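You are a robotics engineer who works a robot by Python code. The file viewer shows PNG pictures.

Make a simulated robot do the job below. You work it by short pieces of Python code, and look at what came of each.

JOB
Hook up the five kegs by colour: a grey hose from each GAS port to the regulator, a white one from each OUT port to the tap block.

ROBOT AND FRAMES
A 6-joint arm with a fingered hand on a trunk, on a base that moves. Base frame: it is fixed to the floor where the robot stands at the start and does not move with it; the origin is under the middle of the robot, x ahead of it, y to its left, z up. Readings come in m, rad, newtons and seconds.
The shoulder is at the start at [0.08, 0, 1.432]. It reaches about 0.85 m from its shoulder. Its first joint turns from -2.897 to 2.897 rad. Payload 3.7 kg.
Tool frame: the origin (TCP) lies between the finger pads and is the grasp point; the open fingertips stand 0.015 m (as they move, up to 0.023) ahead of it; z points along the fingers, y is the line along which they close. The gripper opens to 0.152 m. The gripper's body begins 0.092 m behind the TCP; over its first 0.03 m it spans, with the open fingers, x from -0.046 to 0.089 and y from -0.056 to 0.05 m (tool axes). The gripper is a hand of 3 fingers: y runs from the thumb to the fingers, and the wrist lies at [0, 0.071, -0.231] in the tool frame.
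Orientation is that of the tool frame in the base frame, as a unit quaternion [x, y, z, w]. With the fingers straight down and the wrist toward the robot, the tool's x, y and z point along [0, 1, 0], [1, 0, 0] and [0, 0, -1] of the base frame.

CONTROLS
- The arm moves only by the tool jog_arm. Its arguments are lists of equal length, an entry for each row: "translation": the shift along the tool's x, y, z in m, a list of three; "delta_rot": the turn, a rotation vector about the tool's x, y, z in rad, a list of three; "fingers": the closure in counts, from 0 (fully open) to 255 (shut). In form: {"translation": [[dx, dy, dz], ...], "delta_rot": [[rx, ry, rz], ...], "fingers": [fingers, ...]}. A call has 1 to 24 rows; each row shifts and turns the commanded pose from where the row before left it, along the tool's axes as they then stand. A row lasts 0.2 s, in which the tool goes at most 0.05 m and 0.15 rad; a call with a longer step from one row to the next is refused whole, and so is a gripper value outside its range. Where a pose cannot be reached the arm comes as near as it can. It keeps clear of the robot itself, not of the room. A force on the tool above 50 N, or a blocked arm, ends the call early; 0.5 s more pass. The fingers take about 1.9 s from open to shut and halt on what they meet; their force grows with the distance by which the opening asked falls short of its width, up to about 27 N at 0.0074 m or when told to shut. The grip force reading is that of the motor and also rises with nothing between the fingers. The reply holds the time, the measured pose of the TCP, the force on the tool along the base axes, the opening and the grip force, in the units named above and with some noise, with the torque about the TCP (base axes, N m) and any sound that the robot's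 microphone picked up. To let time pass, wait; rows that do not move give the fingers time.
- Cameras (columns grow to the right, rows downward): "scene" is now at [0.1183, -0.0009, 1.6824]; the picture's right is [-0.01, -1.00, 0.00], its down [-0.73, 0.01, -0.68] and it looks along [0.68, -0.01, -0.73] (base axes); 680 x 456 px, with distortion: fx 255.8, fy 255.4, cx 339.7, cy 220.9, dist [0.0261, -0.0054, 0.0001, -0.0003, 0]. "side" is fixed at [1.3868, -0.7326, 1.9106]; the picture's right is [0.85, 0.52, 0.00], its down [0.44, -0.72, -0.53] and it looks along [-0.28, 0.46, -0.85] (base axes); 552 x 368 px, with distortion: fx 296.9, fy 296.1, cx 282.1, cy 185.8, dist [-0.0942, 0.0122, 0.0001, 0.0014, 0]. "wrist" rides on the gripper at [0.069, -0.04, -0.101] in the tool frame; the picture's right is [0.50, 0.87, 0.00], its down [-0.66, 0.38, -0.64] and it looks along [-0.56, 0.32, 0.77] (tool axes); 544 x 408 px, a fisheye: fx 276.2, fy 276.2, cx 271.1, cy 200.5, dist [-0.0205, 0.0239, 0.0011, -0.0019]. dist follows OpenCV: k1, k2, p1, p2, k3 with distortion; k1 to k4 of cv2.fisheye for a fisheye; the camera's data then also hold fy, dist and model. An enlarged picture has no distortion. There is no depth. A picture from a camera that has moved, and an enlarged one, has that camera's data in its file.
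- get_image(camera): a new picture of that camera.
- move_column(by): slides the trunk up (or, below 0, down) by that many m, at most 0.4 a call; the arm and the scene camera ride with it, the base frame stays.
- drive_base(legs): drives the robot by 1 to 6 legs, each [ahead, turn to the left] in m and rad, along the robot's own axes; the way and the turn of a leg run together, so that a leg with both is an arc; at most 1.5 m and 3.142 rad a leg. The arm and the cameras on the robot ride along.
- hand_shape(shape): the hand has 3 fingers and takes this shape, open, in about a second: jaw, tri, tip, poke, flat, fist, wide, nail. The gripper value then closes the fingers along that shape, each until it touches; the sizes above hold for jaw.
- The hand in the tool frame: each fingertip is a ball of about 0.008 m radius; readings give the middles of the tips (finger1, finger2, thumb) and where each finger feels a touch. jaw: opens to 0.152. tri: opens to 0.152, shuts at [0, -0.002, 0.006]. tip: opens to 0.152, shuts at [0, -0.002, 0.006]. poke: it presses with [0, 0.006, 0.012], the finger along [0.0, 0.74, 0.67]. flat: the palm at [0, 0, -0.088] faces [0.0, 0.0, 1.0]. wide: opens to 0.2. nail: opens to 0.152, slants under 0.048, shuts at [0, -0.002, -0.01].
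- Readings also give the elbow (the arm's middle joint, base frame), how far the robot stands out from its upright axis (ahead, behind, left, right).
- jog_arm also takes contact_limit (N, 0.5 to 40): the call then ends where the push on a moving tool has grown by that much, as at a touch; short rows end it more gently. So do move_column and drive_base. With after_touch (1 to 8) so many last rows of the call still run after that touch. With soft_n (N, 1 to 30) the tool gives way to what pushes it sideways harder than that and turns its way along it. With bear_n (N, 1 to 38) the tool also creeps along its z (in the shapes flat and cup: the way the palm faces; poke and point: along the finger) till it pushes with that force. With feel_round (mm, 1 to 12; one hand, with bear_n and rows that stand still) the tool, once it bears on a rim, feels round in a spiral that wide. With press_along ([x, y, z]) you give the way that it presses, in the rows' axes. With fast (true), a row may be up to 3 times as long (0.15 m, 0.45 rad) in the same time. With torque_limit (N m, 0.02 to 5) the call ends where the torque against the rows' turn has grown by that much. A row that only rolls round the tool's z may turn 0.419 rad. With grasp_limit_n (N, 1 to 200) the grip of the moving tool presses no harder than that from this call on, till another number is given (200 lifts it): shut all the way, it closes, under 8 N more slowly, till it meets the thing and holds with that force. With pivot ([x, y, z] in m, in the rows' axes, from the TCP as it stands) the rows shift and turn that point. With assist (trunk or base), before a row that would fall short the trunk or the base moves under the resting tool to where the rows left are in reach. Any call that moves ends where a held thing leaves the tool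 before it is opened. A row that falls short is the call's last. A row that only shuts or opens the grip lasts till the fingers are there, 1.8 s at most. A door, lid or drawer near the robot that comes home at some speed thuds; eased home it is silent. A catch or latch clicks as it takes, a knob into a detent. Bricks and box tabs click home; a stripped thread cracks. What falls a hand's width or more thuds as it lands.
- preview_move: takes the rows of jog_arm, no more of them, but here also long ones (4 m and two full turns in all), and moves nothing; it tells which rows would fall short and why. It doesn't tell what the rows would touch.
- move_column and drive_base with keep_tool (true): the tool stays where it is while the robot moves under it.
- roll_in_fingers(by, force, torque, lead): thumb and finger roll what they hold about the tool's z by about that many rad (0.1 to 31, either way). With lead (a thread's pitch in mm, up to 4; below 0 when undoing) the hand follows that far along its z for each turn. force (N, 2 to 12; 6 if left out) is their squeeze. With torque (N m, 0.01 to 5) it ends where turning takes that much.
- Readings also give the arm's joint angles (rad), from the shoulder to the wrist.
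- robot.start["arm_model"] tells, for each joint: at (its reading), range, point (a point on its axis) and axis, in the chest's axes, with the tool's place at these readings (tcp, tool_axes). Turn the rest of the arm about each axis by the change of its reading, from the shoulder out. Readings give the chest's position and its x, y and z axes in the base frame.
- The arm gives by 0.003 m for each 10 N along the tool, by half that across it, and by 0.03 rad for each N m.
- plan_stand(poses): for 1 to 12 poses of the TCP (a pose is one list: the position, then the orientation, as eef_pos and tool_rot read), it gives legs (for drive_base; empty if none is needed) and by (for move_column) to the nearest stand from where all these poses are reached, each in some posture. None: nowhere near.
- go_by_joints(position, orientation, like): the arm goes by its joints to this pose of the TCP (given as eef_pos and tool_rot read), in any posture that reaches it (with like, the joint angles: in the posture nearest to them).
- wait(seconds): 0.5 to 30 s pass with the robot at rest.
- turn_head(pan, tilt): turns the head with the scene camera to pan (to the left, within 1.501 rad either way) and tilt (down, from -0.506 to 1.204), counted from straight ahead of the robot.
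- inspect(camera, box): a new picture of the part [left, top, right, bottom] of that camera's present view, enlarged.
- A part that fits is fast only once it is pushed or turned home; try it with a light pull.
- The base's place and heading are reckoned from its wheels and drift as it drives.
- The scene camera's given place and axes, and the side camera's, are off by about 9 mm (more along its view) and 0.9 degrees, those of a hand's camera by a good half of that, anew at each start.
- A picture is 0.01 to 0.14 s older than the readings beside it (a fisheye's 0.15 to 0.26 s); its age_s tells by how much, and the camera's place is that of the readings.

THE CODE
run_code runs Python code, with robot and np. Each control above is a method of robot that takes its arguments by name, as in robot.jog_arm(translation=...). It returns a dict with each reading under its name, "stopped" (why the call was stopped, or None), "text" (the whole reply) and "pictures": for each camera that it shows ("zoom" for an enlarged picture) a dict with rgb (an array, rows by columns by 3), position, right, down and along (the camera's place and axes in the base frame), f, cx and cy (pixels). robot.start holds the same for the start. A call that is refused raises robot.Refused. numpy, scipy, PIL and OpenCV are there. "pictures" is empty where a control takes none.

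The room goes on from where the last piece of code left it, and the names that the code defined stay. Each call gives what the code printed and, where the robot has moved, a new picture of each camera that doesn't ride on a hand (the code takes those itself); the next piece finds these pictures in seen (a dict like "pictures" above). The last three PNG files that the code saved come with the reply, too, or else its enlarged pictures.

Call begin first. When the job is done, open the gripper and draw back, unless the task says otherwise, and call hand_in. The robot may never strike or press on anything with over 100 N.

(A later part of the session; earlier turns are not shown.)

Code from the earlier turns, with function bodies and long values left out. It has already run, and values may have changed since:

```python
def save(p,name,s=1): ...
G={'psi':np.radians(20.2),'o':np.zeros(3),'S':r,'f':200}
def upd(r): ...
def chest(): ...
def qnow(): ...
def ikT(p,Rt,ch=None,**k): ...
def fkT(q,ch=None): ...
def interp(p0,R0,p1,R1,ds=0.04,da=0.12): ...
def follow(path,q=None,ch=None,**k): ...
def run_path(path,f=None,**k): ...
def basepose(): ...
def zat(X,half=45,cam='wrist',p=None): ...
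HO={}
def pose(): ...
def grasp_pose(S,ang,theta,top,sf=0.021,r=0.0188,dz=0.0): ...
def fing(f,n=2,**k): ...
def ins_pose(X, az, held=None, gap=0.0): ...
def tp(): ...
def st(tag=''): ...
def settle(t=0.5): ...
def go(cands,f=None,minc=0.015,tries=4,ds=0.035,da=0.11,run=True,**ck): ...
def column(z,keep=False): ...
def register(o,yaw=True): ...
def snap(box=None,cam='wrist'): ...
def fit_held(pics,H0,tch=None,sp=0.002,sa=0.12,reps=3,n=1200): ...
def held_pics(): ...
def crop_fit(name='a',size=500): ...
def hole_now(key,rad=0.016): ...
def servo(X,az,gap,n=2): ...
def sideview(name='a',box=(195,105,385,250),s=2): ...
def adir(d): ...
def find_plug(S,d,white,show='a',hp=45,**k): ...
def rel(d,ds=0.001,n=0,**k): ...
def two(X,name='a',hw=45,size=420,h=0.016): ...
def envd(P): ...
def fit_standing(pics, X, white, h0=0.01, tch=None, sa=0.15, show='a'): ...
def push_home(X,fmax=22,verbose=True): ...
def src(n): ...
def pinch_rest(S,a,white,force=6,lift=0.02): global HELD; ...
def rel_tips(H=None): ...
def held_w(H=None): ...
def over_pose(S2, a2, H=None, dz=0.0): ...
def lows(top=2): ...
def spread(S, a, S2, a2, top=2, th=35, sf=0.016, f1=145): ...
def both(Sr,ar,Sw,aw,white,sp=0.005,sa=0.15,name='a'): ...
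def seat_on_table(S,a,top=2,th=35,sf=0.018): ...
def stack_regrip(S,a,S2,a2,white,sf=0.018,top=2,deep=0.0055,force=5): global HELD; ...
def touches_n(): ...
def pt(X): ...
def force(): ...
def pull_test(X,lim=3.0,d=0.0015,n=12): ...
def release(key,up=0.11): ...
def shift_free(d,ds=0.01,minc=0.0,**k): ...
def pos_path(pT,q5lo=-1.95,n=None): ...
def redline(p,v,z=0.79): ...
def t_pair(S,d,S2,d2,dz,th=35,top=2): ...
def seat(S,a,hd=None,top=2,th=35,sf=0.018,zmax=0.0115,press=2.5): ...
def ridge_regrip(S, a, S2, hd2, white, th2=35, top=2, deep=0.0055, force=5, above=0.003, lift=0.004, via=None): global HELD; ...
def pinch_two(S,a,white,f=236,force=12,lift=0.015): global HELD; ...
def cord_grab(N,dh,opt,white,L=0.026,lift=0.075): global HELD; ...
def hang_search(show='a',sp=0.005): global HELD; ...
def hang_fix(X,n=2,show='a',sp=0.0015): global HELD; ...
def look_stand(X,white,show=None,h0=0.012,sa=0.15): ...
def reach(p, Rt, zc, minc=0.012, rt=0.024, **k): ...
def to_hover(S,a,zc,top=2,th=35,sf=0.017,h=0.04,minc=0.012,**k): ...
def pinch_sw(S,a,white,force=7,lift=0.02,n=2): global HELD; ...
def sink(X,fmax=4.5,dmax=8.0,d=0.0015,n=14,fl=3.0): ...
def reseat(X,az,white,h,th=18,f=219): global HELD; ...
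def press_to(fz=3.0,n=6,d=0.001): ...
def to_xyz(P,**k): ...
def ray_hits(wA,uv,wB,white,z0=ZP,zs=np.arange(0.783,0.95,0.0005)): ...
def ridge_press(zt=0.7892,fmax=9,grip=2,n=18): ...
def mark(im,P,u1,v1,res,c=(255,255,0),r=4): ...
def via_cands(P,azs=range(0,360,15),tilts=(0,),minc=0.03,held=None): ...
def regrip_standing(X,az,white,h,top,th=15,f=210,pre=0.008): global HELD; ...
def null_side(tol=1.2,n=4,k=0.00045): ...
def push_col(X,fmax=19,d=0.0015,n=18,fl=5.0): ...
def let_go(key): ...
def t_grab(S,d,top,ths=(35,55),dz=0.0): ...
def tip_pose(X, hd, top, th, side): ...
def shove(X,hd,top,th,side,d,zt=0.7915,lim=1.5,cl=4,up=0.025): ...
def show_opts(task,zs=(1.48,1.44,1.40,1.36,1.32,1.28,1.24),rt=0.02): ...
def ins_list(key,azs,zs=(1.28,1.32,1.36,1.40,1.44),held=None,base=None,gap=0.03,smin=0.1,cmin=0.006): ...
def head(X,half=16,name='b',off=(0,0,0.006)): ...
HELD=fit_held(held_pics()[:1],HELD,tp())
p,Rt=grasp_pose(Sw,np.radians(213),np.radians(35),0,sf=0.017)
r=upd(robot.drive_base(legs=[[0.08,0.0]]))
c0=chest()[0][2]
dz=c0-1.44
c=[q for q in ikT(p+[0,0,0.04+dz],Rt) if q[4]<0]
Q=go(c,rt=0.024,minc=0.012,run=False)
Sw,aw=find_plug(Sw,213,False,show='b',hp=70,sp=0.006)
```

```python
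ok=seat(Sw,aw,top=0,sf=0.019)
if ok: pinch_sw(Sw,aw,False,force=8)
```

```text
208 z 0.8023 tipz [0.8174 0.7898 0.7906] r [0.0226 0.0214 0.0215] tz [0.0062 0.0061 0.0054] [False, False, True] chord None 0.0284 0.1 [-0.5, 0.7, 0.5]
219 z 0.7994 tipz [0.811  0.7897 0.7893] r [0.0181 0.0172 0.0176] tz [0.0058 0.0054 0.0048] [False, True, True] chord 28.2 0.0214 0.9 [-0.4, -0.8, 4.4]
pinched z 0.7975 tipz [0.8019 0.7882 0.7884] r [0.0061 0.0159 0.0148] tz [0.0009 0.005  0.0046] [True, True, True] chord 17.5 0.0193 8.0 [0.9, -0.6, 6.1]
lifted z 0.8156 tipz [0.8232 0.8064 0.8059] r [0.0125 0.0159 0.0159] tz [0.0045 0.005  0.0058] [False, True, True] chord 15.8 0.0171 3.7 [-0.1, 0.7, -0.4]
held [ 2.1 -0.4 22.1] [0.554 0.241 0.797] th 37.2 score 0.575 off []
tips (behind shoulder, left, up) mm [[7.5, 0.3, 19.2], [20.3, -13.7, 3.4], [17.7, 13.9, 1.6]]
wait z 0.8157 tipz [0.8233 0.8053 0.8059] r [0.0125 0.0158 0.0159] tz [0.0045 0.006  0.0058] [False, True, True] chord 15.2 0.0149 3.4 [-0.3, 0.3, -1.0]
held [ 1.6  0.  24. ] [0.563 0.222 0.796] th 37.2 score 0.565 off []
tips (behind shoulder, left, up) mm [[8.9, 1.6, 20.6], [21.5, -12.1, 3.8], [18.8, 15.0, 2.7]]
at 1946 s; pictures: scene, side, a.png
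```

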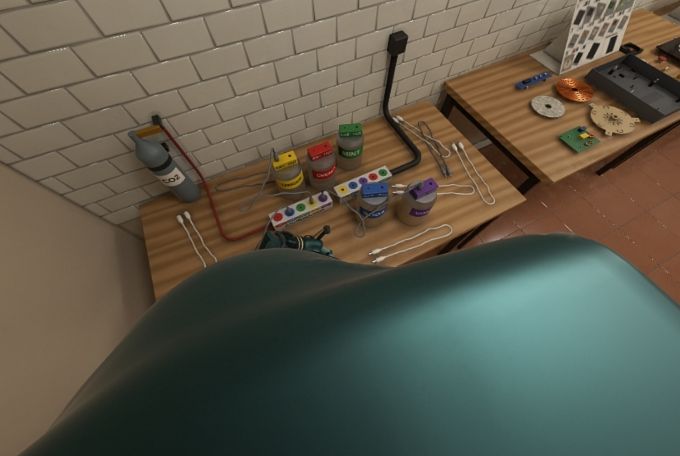

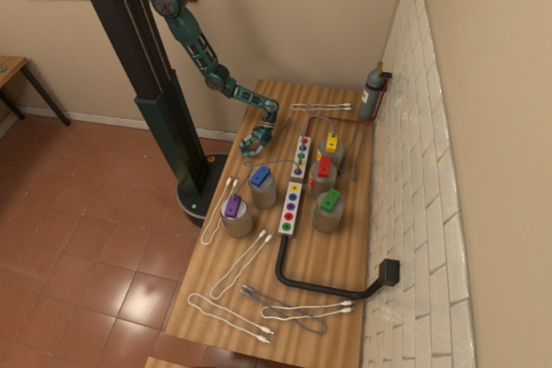

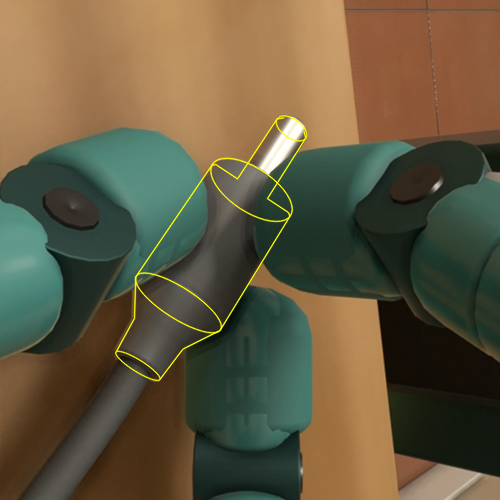

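```python
i0=snap([185,105,345,265]); settle(4); st('wait'); i1=snap([185,105,345,265])
pics=held_pics(); H=fit_held(pics,HELD,tp()); rel_tips(H); crop_fit('b')
save(np.hstack([i0['rgb'],i1['rgb']]),'a')
```

```text
wait z 0.8156 tipz [0.8232 0.8053 0.8059] r [0.0125 0.0158 0.0159] tz [0.0045 0.006  0.0058] [False, True, True] chord 15.8 0.0149 3.6 [-0.1, 1.0, -0.9]
held [ 1.8 -0.1 23.5] [0.546 0.226 0.807] th 36.2 score 0.53 off [0.8 1. ]
tips (behind shoulder, left, up) mm [[9.0, 1.0, 20.1], [21.1, -12.7, 3.0], [18.7, 14.5, 2.1]]
at 1950 s; pictures: scene, side, b.png, a.png
```

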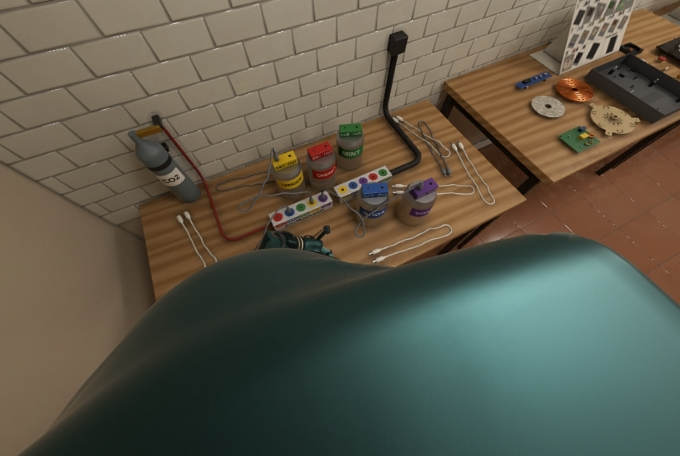

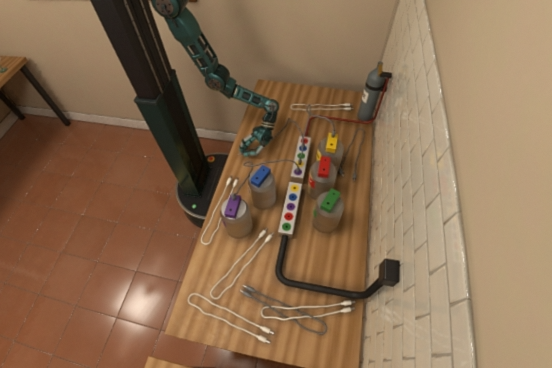

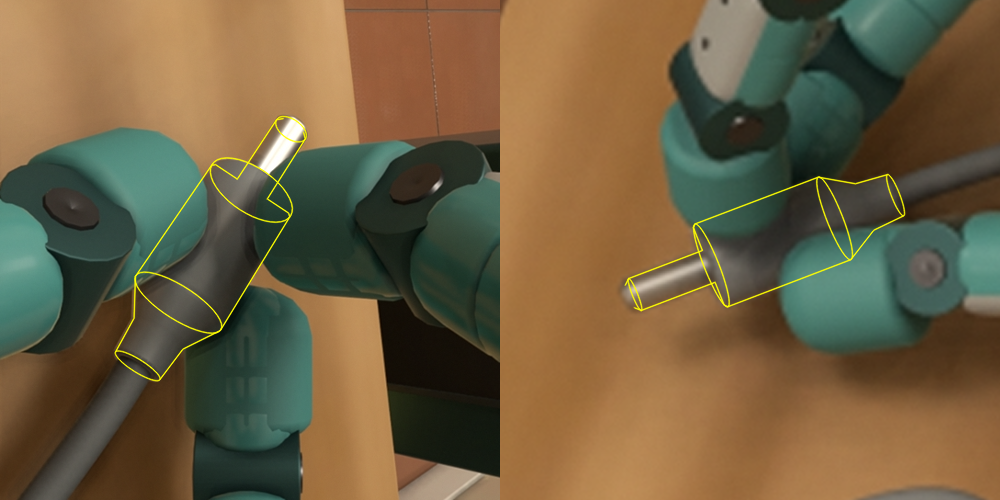

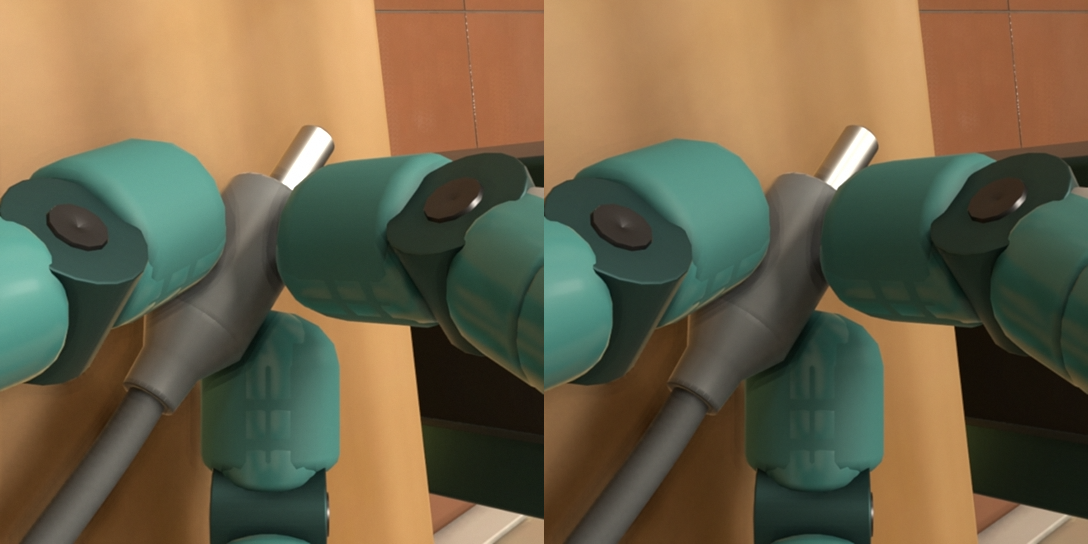

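```python
HELD=H; G['target']='Bg'
ins_list('Bg',range(130,191,10),zs=(1.40,1.44,1.48,1.52),smin=0.2)
column(1.50); st('col'); print(qnow().round(2))
```

```text
130 (0.7, 1.52, (0.0396, 'kegB', 'f1m'), [0.5, 0.17, 1.49, -1.01, -1.24, -1.2])
130 (0.62, 1.48, (0.0396, 'kegB', 'f1m'), [0.5, 0.18, 1.64, -0.97, -1.33, -1.33])
140 (0.78, 1.52, (0.0413, 'kegB', 'f1m'), [0.57, 0.11, 1.57, -0.91, -1.05, -1.37])
140 (0.76, 1.48, (0.0413, 'kegB', 'f1m'), [0.57, 0.12, 1.71, -0.85, -1.15, -1.5])
150 (0.71, 1.48, (0.0438, 'kegB', 'f1m'), [0.66, 0.08, 1.76, -0.68, -0.98, -1.72])
150 (0.66, 1.52, (0.0438, 'kegB', 'f1m'), [0.66, 0.08, 1.62, -0.75, -0.86, -1.6])
160 (0.64, 1.48, (0.0454, 'kegB', 'f1m'), [0.76, 0.07, 1.77, -0.42, -0.84, -2.01])
160 (0.59, 1.44, (0.0454, 'kegB', 'f1m'), [0.76, 0.1, 1.9, -0.38, -0.98, -2.08])
170 (0.6, 1.44, (0.0434, 'kegB', 'f1m'), [0.85, 0.11, 1.88, -0.09, -0.92, -2.38])
170 (0.57, 1.48, (0.0434, 'kegB', 'f1m'), [0.85, 0.09, 1.76, -0.11, -0.77, -2.36])
180 (0.36, 1.4, (0.0416, 'kegB', 'f1m'), [0.94, 0.19, 1.94, 0.18, -1.06, -2.65])
180 (0.32, 1.44, (0.0416, 'kegB', 'f1m'), [0.94, 0.15, 1.83, 0.2, -0.92, -2.68])
col z 0.8554 tipz [0.863  0.8451 0.8456] r [0.0125 0.0158 0.0159] tz [0.0045 0.006  0.0058] [False, True, True] chord 14.7 0.0145 3.5 [1.1, 0.8, -0.6]
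[-0.01  0.22  0.93 -0.8  -1.37 -2.68]
at 1951 s; pictures: scene, side
```

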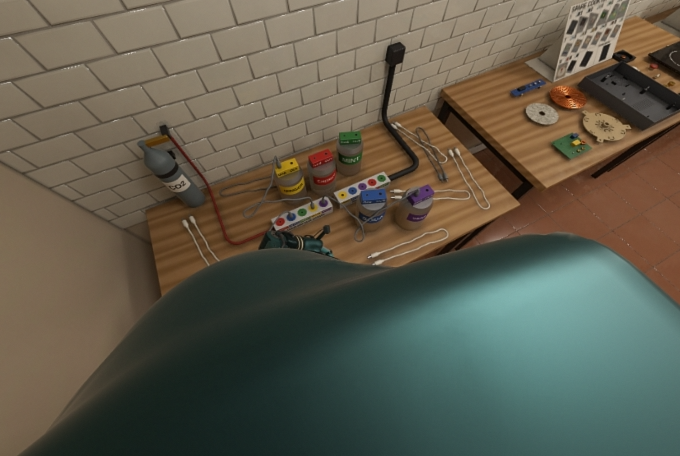

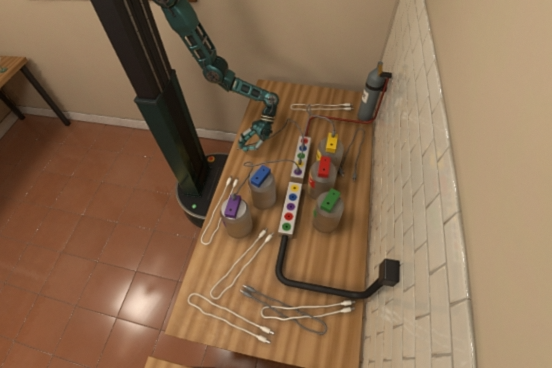

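```python
az=160
p1,R1=ins_pose([0.80,-0.37,1.00],np.radians(az+5))
p0,R0=pose(); path=interp(p0,R0,p1,R1,0.012,0.05); qs,wv=follow(path); print(len(path),wv, None if qs is None else np.array(qs)[::5].round(2))
if qs is not None and wv[0]>0.015:
    for i in range(0,len(path),12):
        r=run_path(path[i:i+12]); st(str(i))
        if r['stopped'] or touches_n()<2: break
    settle(); H=fit_held(held_pics(),HELD,tp(),sa=0.2); rel_tips(H); crop_fit('b'); sideview('a',(215,95,365,215))
```

```text
37 (0.0583, 'table', 'f2tip', 0) [[ 0.    0.2   1.01 -0.79 -1.38 -2.68]
 [ 0.06  0.09  1.36 -0.75 -1.42 -2.67]
 [ 0.12  0.01  1.61 -0.71 -1.42 -2.6 ]
 [ 0.18 -0.06  1.82 -0.68 -1.4  -2.51]
 [ 0.23 -0.12  1.98 -0.65 -1.35 -2.38]
 [ 0.28 -0.18  2.1  -0.63 -1.28 -2.22]
 [ 0.31 -0.24  2.19 -0.63 -1.2  -2.03]
 [ 0.33 -0.3   2.24 -0.68 -1.11 -1.79]]
0 z 0.914 tipz [0.9153 0.9029 0.9083] r [0.0125 0.0173 0.0158] tz [0.0045 0.0057 0.005 ] [False, True, True] chord 15.9 0.0174 3.2 [-0.3, 0.5, 0.4]
12 z 0.9709 tipz [0.9654 0.9635 0.967 ] r [0.0125 0.0163 0.0161] tz [0.0045 0.0064 0.0065] [False, True, True] chord 15.0 0.0161 4.2 [-0.4, 0.8, -0.2]
24 z 1.0327 tipz [1.022  1.0325 1.0309] r [0.0125 0.0163 0.0161] tz [0.0045 0.0064 0.0065] [False, True, True] chord 15.0 0.0169 3.5 [-0.1, -0.8, 0.1]
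36 z 1.0333 tipz [1.0223 1.0338 1.0317] r [0.0125 0.0163 0.0161] tz [0.0045 0.0064 0.0065] [False, True, True] chord 15.5 0.0169 3.7 [-1.1, -1.2, -0.6]
held [ 4.2 -0.6 20.9] [0.655 0.219 0.723] th 43.7 score 0.519 off [-0.3  1. ]
tips (behind shoulder, left, up) mm [[6.0, 0.6, 18.0], [20.5, -13.9, 3.5], [16.6, 13.8, -0.2]]
at 1962 s; pictures: scene, side, b.png, a.png
```

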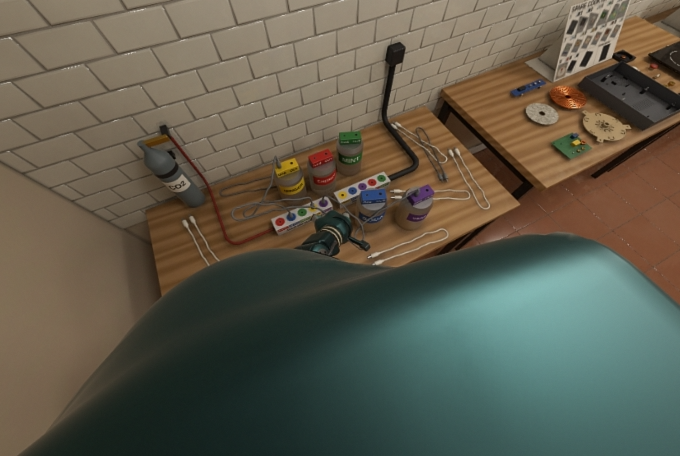

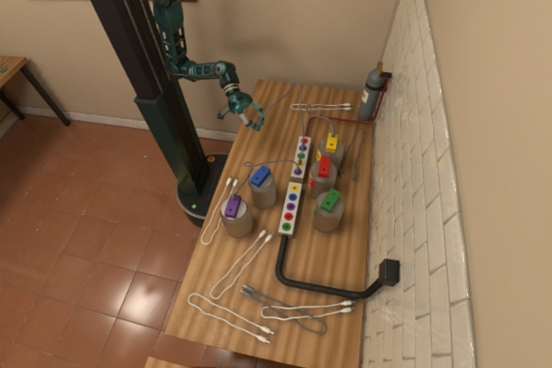

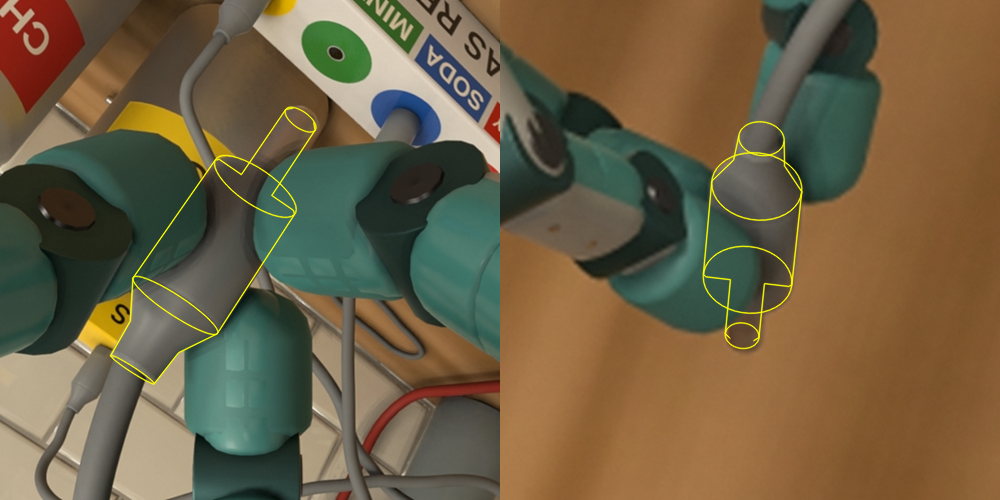

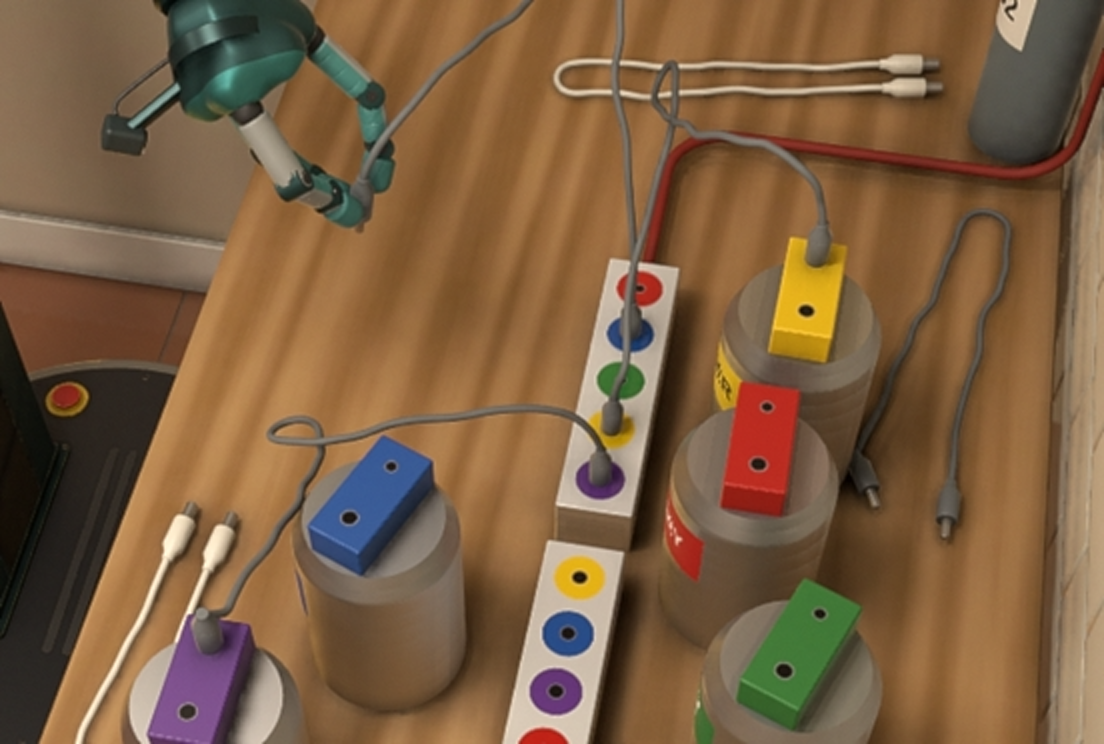

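```python
HELD=H; ins_list('Bg',range(150,181,10),zs=(1.44,1.48),smin=0.2)
az=165; X=HO['Bg']
p1,R1=ins_pose(X,np.radians(az),gap=0.025)
p0,R0=pose(); path=interp(p0,R0,p1,R1,0.010,0.04); qs,wv=follow(path,rt=0.02); print(len(path),wv)
if qs is not None and wv[0]>0.012:
    r=run_path(path); settle(); st('port')
    h=hole_now('Bg'); H=fit_held(held_pics(),HELD,tp(),sa=0.15); rel_tips(H); crop_fit('b'); sideview('a',(215,95,365,215))
```

```text
150 (0.68, 1.48, (0.0389, 'kegB', 'f1m'), [0.65, 0.03, 1.74, -0.77, -0.88, -1.49])
150 (0.6, 1.44, (0.0389, 'kegB', 'f1m'), [0.65, 0.05, 1.88, -0.7, -0.99, -1.62])
160 (0.59, 1.44, (0.038, 'kegB', 'f1m'), [0.76, 0.04, 1.89, -0.42, -0.85, -1.91])
160 (0.52, 1.48, (0.038, 'kegB', 'f1m'), [0.76, 0.02, 1.76, -0.49, -0.72, -1.81])
170 (0.58, 1.44, (0.0357, 'kegB', 'f1m'), [0.87, 0.06, 1.87, -0.07, -0.78, -2.26])
170 (0.43, 1.48, (0.0357, 'kegB', 'f1m'), [0.87, 0.04, 1.74, -0.09, -0.63, -2.24])
180 (0.38, 1.44, (0.0335, 'kegB', 'f1m'), [0.97, 0.1, 1.81, 0.28, -0.8, -2.62])
180 (0.31, 1.48, (0.0335, 'kegB', 'f1m'), [0.97, 0.08, 1.68, 0.33, -0.65, -2.69])
18 (0.0321, 'kegB', 'f1tip', 17)
port z 1.0329 tipz [1.0212 1.0356 1.0319] r [0.0125 0.0163 0.0161] tz [0.0045 0.0064 0.0065] [False, True, True] chord 15.8 0.0169 3.4 [0.0, -0.5, -0.3]
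hole Bg [0.4 0.1] r 3.7
held [ 3.8 -0.9 22.1] [0.615 0.196 0.764] th 40.2 score 0.507 off [-0.5  0.2]
tips (behind shoulder, left, up) mm [[7.6, 0.6, 18.7], [21.0, -13.9, 3.3], [17.2, 13.8, -0.0]]
at 1966 s; pictures: scene, side, b.png, a.png
```

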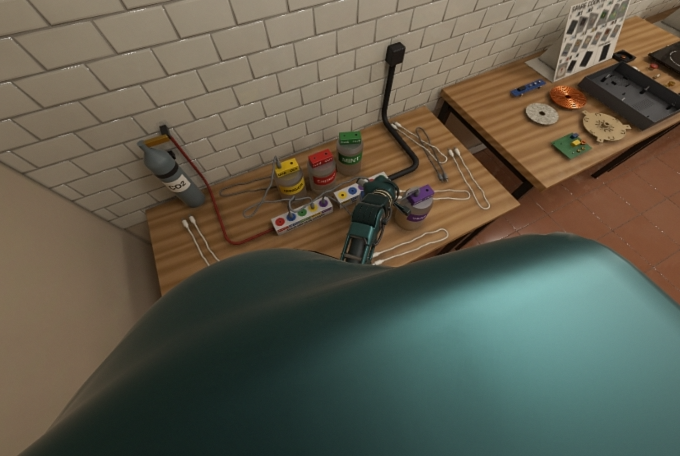

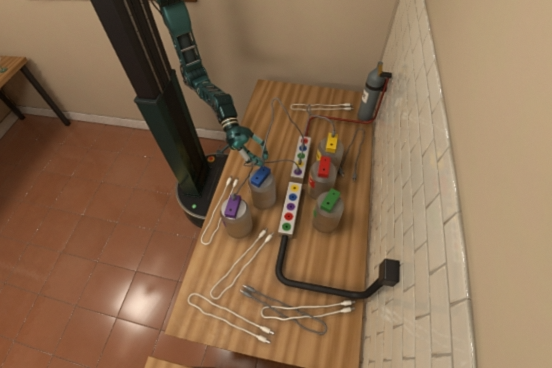

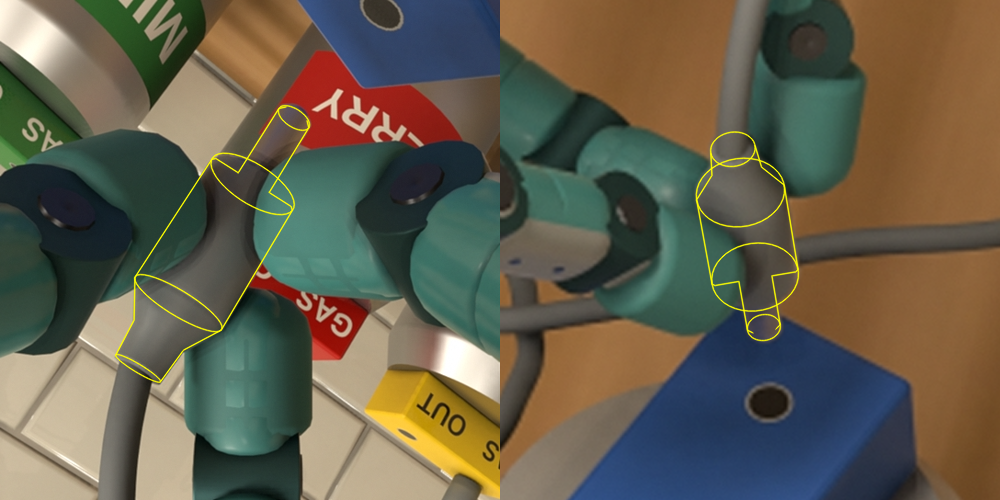

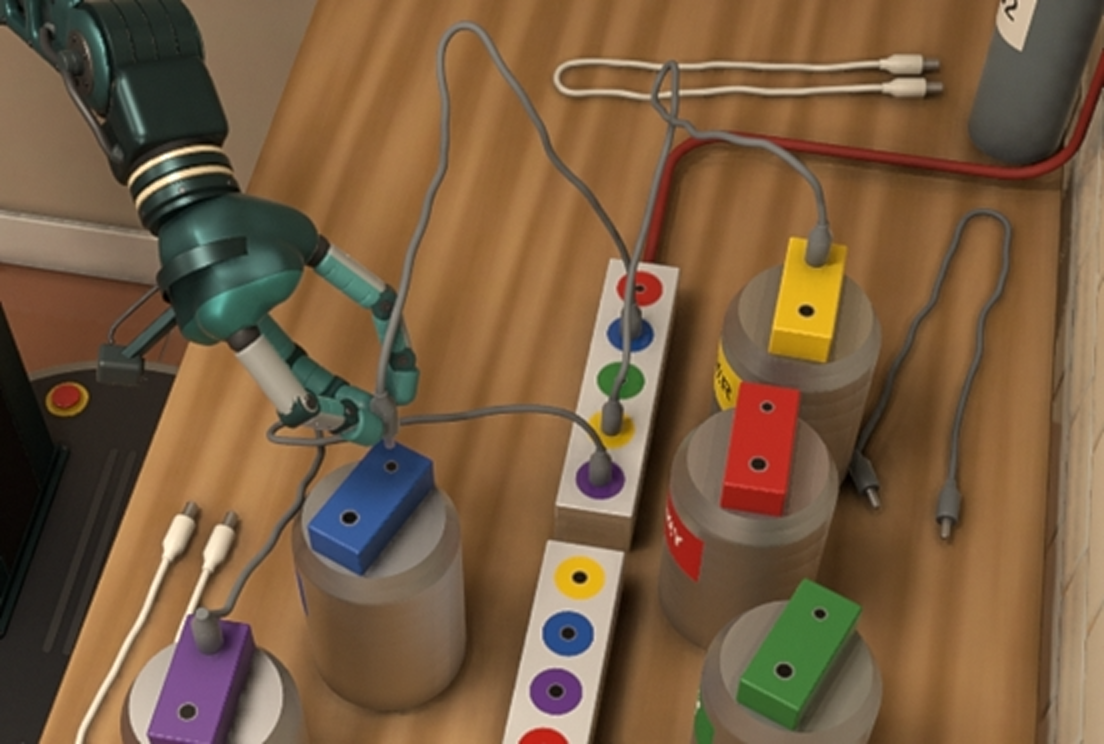

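```python
HELD=H; register({'Bg':h},yaw=False); az=163
print(servo(X,az,0.009)); HELD=fit_held(held_pics(),HELD,tp(),sa=0.08); h=hole_now('Bg'); print(pt(X))
print(servo(X,az,0.003)); print(pt(X)); st('3mm'); print(qnow().round(2))
two(X,'a')
```

```text
registered 1 shift [0.4 0.1] yaw 0.0 res 0.0
(array([ 0.0006, -0.0009,  0.001 ]), 0.0049)
held [ 3.2 -0.8 22.7] [0.608 0.192 0.77 ] th 39.6 score 0.488 off [-0.6 -0.1]
hole Bg [-0.8 -0.1] r 3.72
[0.4 1.1 7.8]
(array([ 0.0006, -0.0004,  0.001 ]), 0.0064)
[-0.5  0.6  2. ]
3mm z 1.0112 tipz [0.9999 1.0132 1.0092] r [0.0125 0.0163 0.0161] tz [0.0045 0.0064 0.0065] [False, True, True] chord 14.3 0.0169 3.8 [-0.4, -0.1, -0.4]
[ 0.78  0.06  1.78 -0.36 -0.8  -1.98]
at 1971 s; pictures: scene, side, a.png
```

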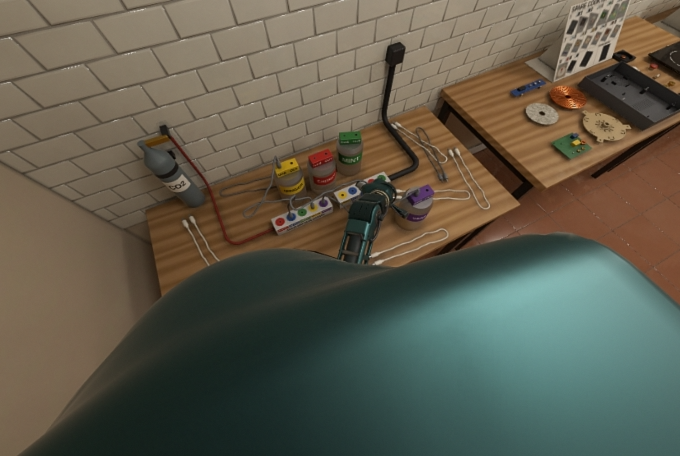

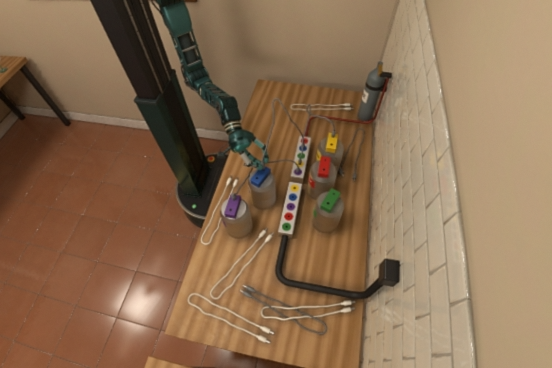

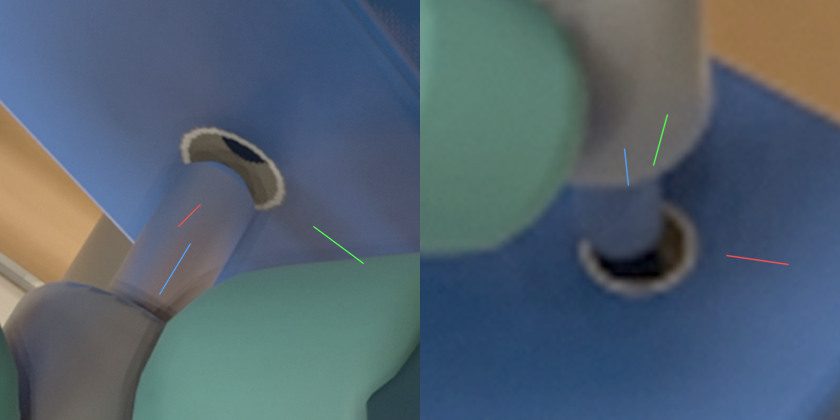

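```python
rel([0.0012,0,0],0.002,n=2); print(pt(X))
z,F=sink(X,fmax=4.5,dmax=9.0,fl=2.5); st('sunk'); two(X,'a')
```

```text
[0.6 0.8 2. ]
[(0.8, -0.5, 0.2), (-0.8, -0.3, 0.1), (-1.9, -0.2, 0.4), (-3.3, -0.1, 0.4), (-4.9, 1.2, 0.5), (-6.2, 2.8, 0.9), (-6.2, 3.2, 1.0), (-7.3, 4.6, 1.9)]
sunk z 1.0018 tipz [0.9971 1.0039 0.9993] r [0.0054 0.0163 0.0147] tz [0.0017 0.0064 0.0065] [True, True, True] chord 14.6 0.0152 7.7 [-0.9, 1.0, 4.8]
at 1981 s; pictures: scene, side, a.png
```

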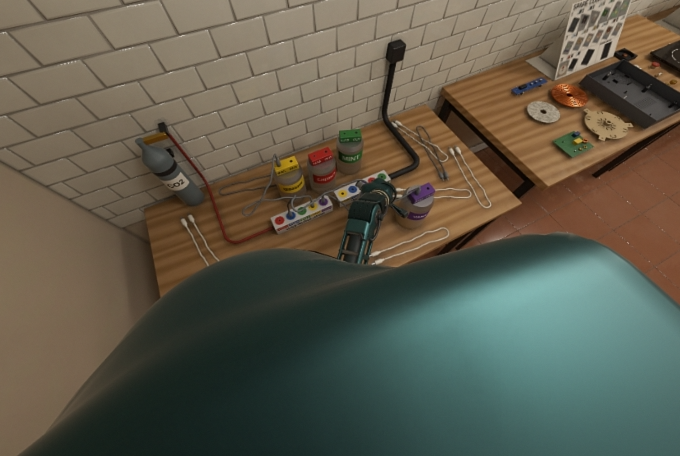

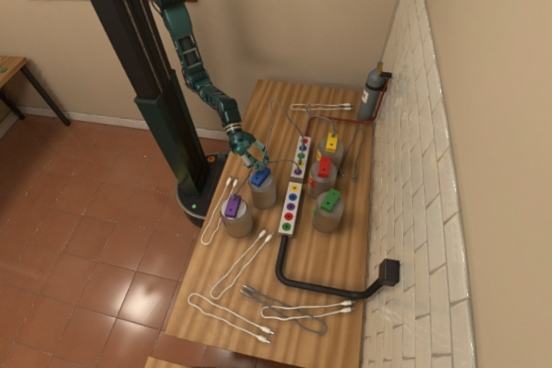

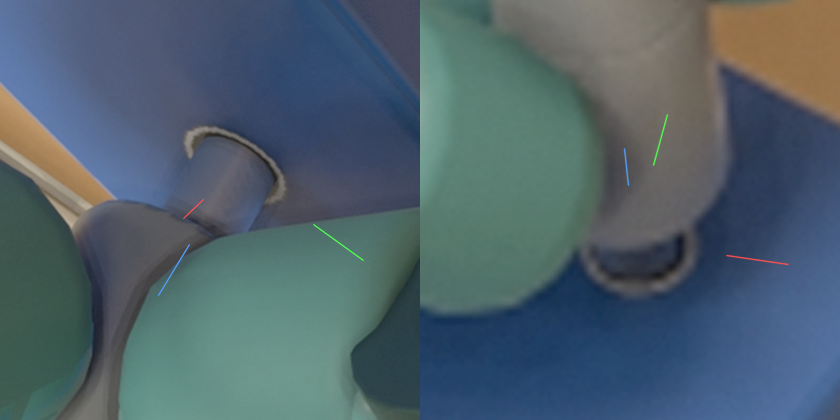

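```python
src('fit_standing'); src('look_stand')
F,s=null_side(); print(F)
pics=[snap([185,105,345,265]),zat(X+[0,0,0.02],23,'side')]; Ss,as_=fit_standing(pics,X,False,h0=0.008,sa=0.05,show='b'); st()
```

```text
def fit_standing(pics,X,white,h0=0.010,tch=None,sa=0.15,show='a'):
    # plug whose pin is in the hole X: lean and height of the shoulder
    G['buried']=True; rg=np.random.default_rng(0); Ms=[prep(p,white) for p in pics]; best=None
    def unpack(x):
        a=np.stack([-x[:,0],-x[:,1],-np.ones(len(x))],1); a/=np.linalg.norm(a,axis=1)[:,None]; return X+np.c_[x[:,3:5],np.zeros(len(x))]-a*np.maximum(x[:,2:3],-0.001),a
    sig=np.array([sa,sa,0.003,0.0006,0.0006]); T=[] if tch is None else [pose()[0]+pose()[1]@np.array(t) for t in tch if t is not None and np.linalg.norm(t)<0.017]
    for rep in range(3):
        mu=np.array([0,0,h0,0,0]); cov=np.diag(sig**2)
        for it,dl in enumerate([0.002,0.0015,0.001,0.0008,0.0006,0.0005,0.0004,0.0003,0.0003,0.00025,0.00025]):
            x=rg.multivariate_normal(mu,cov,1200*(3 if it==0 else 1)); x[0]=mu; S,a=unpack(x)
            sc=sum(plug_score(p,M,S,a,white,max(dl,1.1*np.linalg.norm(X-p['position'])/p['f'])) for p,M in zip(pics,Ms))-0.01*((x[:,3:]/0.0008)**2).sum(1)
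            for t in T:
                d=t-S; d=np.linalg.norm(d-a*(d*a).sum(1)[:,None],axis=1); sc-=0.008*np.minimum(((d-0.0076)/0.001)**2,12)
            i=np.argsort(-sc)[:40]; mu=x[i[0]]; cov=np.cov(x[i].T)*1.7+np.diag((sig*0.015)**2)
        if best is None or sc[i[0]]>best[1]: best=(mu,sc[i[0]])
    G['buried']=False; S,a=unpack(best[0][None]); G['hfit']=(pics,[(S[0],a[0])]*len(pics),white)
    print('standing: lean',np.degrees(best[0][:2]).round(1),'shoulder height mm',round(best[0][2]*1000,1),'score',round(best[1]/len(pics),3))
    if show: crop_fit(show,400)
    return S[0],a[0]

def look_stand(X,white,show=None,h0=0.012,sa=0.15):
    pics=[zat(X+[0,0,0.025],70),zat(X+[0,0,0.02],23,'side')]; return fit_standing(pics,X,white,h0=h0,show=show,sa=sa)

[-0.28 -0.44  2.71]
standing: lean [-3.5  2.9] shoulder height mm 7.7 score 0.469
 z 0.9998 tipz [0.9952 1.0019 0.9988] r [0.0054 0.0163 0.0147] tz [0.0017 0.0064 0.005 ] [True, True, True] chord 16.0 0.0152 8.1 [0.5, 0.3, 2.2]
at 1983 s; pictures: scene, side, b.png
```

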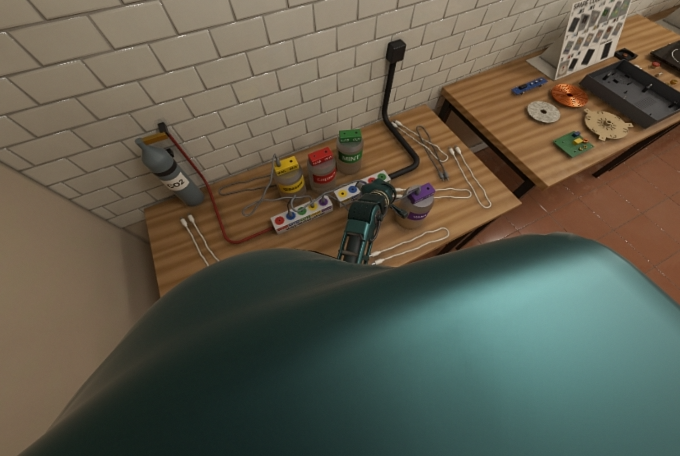

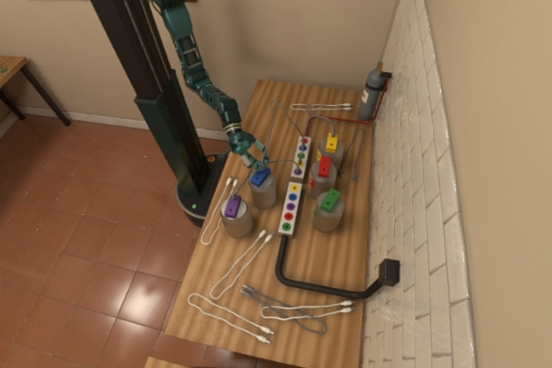

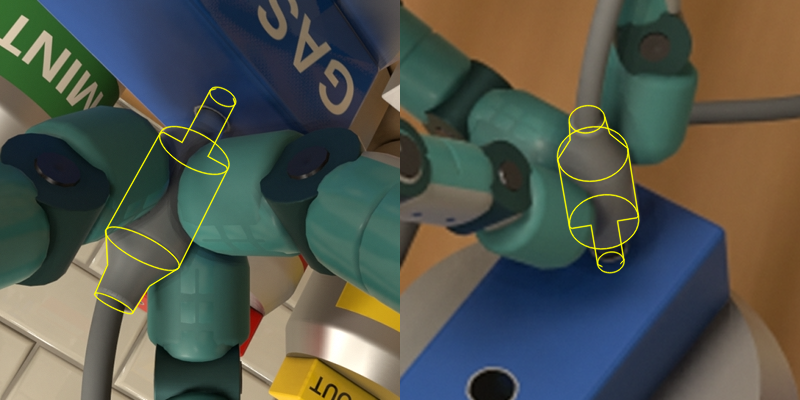

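```python
pp,RR=pose(); HELD={'S':RR.T@(Ss-pp),'a':RR.T@as_,'white':False}; print(pt(X))
push_col(X,fmax=5.5,n=5,fl=3); st()
pics=[snap([185,105,345,265]),zat(X+[0,0,0.02],23,'side')]; Ss,as_=fit_standing(pics,X,False,h0=0.005,sa=0.05,show='b')
```

```text
[ 0.5 -0.6 -7.3]
[(-8.0, 2.8, 0.5), (-9.6, 4.5, 0.4), (-9.7, 5.1, 1.2), (-9.9, 8.3, 0.8)]
 z 0.9971 tipz [0.9924 0.9992 0.9962] r [0.0054 0.0163 0.0147] tz [0.0017 0.0064 0.005 ] [True, True, True] chord 16.0 0.0153 8.3 [-0.7, 0.5, 9.0]
standing: lean [-2.7  0.3] shoulder height mm 5.5 score 0.471
at 1988 s; pictures: scene, side, b.png
```

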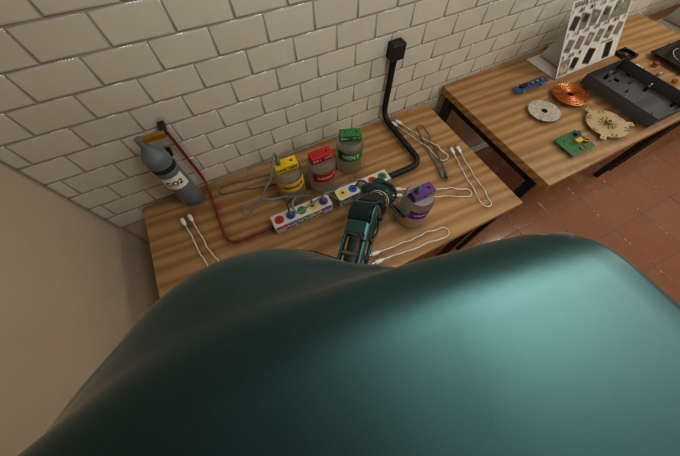

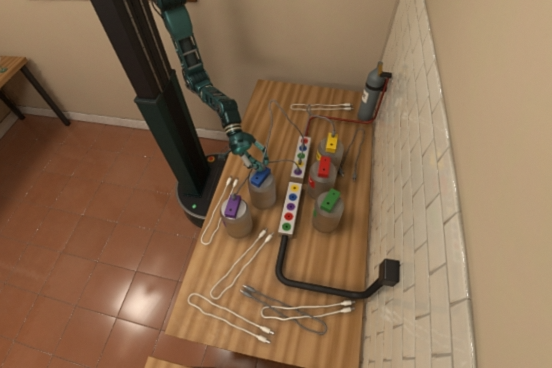

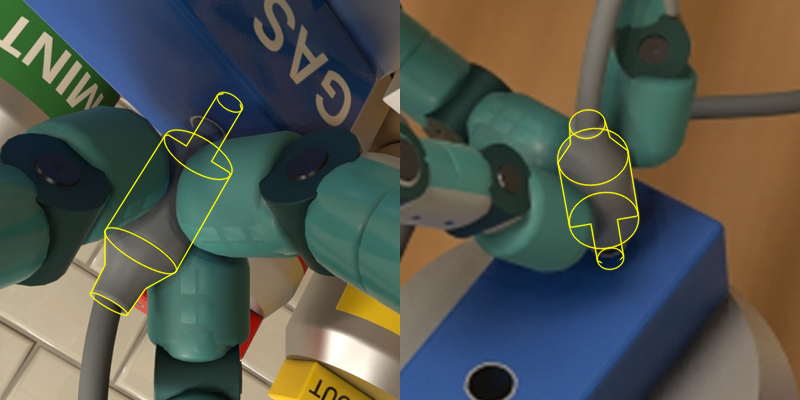

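```python
def unload(lim=1.8,n=10):
    log=[]
    for i in range(n):
        F,_=force(); log.append(round(float(F[2]),1))
        if F[2]<lim: break
        upd(robot.move_column(by=0.0015))
    print('unload',log)
unload()
ok=regrip_standing(X,az,False,0.0055,0,pre=0)
two(X,'a')
```

```text
unload [8.1, 6.1, 4.4, 1.9, -0.4]
regrip 13 (0.0465, 'kegB', 'f1m', 0) [ 0.71  0.3   1.65 -0.36 -1.17 -2.39]
moved z 0.9993 tipz [0.9882 0.9965 0.9965] r [0.0214 0.0217 0.022 ] tz [0.0059 0.0058 0.0058] [False, False, False] chord None 0.0276 0.1 [0.6, -0.5, 0.4]
standing: lean [0.4 2.2] shoulder height mm 6.0 score 0.586
off [0.4 0.6 1.2]
7N z 1.0 tipz [0.9911 0.9961 0.995 ] r [0.0128 0.0154 0.0145] tz [0.0058 0.006  0.0069] [True, True, True] chord 14.9 0.0124 5.0 [0.0, 0.0, -0.3]
shut z 0.9994 tipz [0.9914 0.9954 0.9948] r [0.0104 0.0138 0.0139] tz [0.0056 0.006  0.0065] [True, True, True] chord 14.1 0.0115 19.3 [0.2, 0.6, 0.2]
tips (behind shoulder, left, up) mm [[10.6, 0.8, 12.9], [15.0, -11.8, -3.7], [13.5, 12.4, -3.8]]
at 2000 s; pictures: scene, side, b.png, a.png
```

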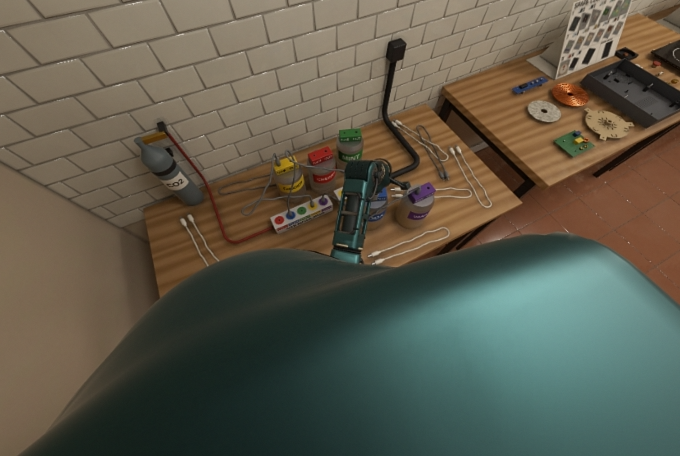

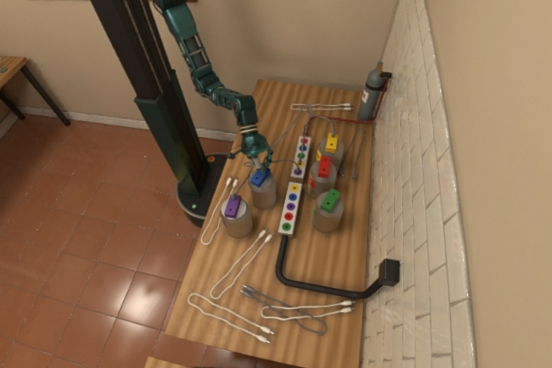

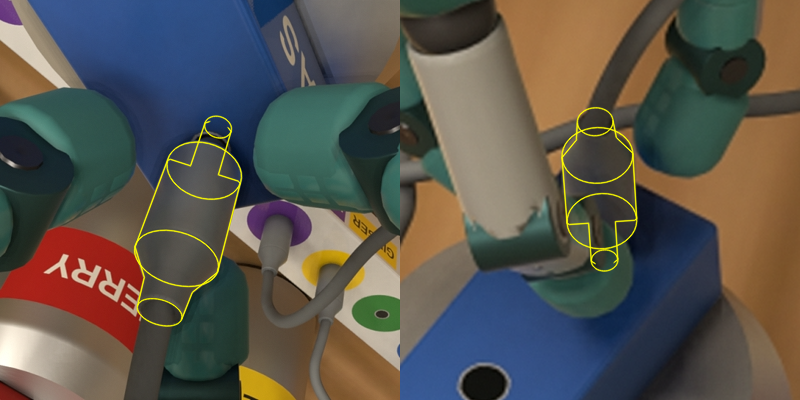

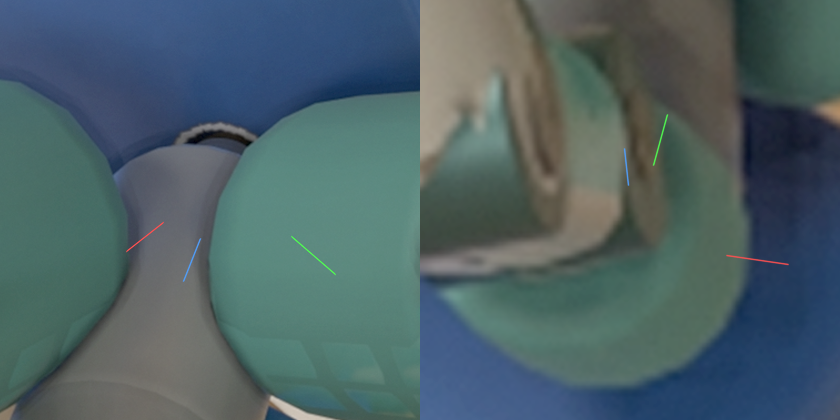

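```python
sn=push_col(X,fl=4); st('pushed'); print(sn); two(X,'a')
```

```text
['heard: snap']
[(-9.0, 1.5, 0.6), (-8.7, 3.3, 0.4), (-10.3, 4.3, 0.7), (-10.4, 6.6, 0.6), (-10.4, 8.1, 1.3), (-11.1, 9.7, 1.4), (-12.0, 11.0, 1.2), (-12.5, 12.3, 1.4), (-16.6, 9.3, 0.5, 'SNAP'), (-16.8, 11.3, 1.6)]
pushed z 0.9917 tipz [0.9835 0.9884 0.9872] r [0.0104 0.0127 0.0139] tz [0.0056 0.005  0.0065] [True, True, True] chord 14.1 0.0116 27.3 [-0.9, 0.5, 10.7]
True
at 2013 s; pictures: scene, side, a.png
```

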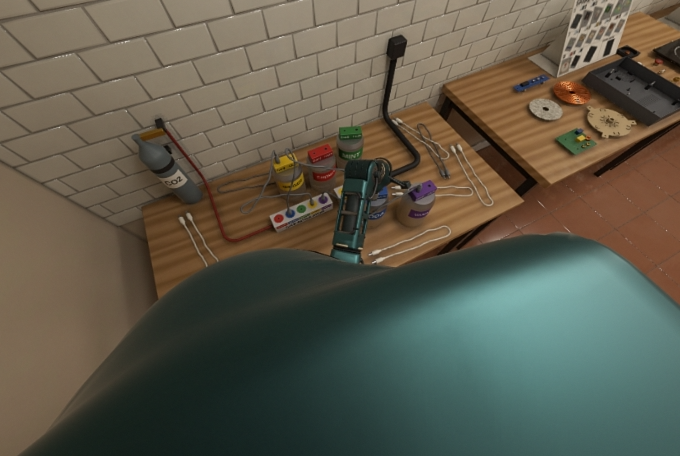

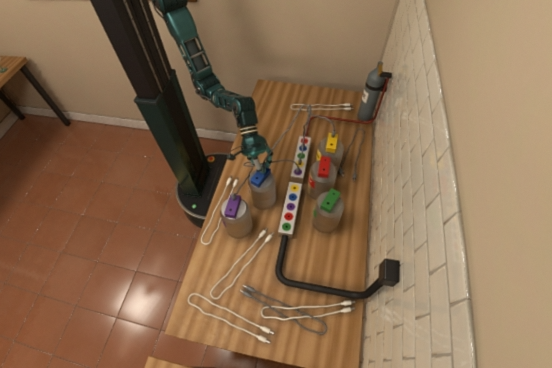

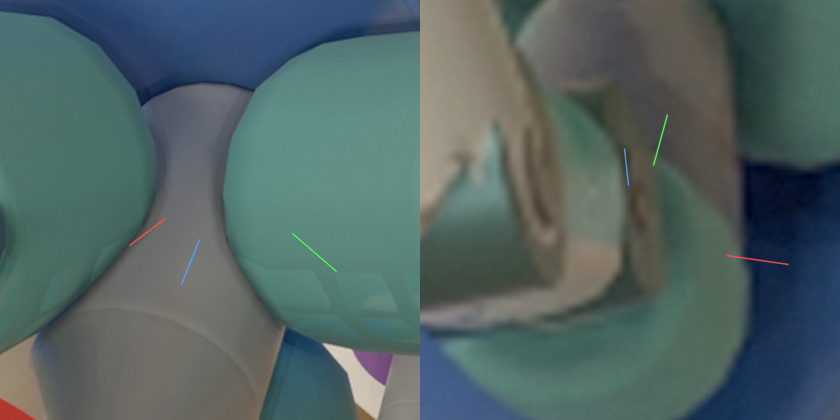

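```python
pull_test(X,1.5); let_go('Bg')
r=upd(robot.move_column(by=float(min(0.04,G['S']['trunk travel left (down, up)'][1])),contact_limit=3)); st('up'); print(r['stopped'],chest()[0])
sideview('a',(215,95,365,215)); save(snap(),'b')
```

```text
pull [(-16.6, 8.2), (-16.5, 6.9), (-15.9, 5.3), (-15.8, 2.4), (-15.4, 0.9), (-15.9, 0.0), (-16.1, -0.2), (-15.6, -4.4)]
214 z 1.0006 tipz [0.9898 0.9973 0.9979] r [0.0208 0.0213 0.0216] tz [0.0057 0.0061 0.0057] [False, False, False] chord None 0.0241 0.1 [0.2, 0.1, -0.6]
off z 1.0366 tipz [1.0249 1.0345 1.0334] r [0.0241 0.0235 0.0246] tz [0.0057 0.0053 0.0065] [False, False, False] chord None 0.0326 0.0 [-0.5, -0.7, -1.5]
up z 1.0519 tipz [1.0402 1.0483 1.0487] r [0.0241 0.0257 0.0246] tz [0.0057 0.0069 0.0065] [False, False, False] chord None 0.0315 0.1 [0.3, 0.9, -0.7]
None [ 0.39561269 -0.20831294  1.4774    ]
at 2030 s; pictures: scene, side, a.png, b.png
```

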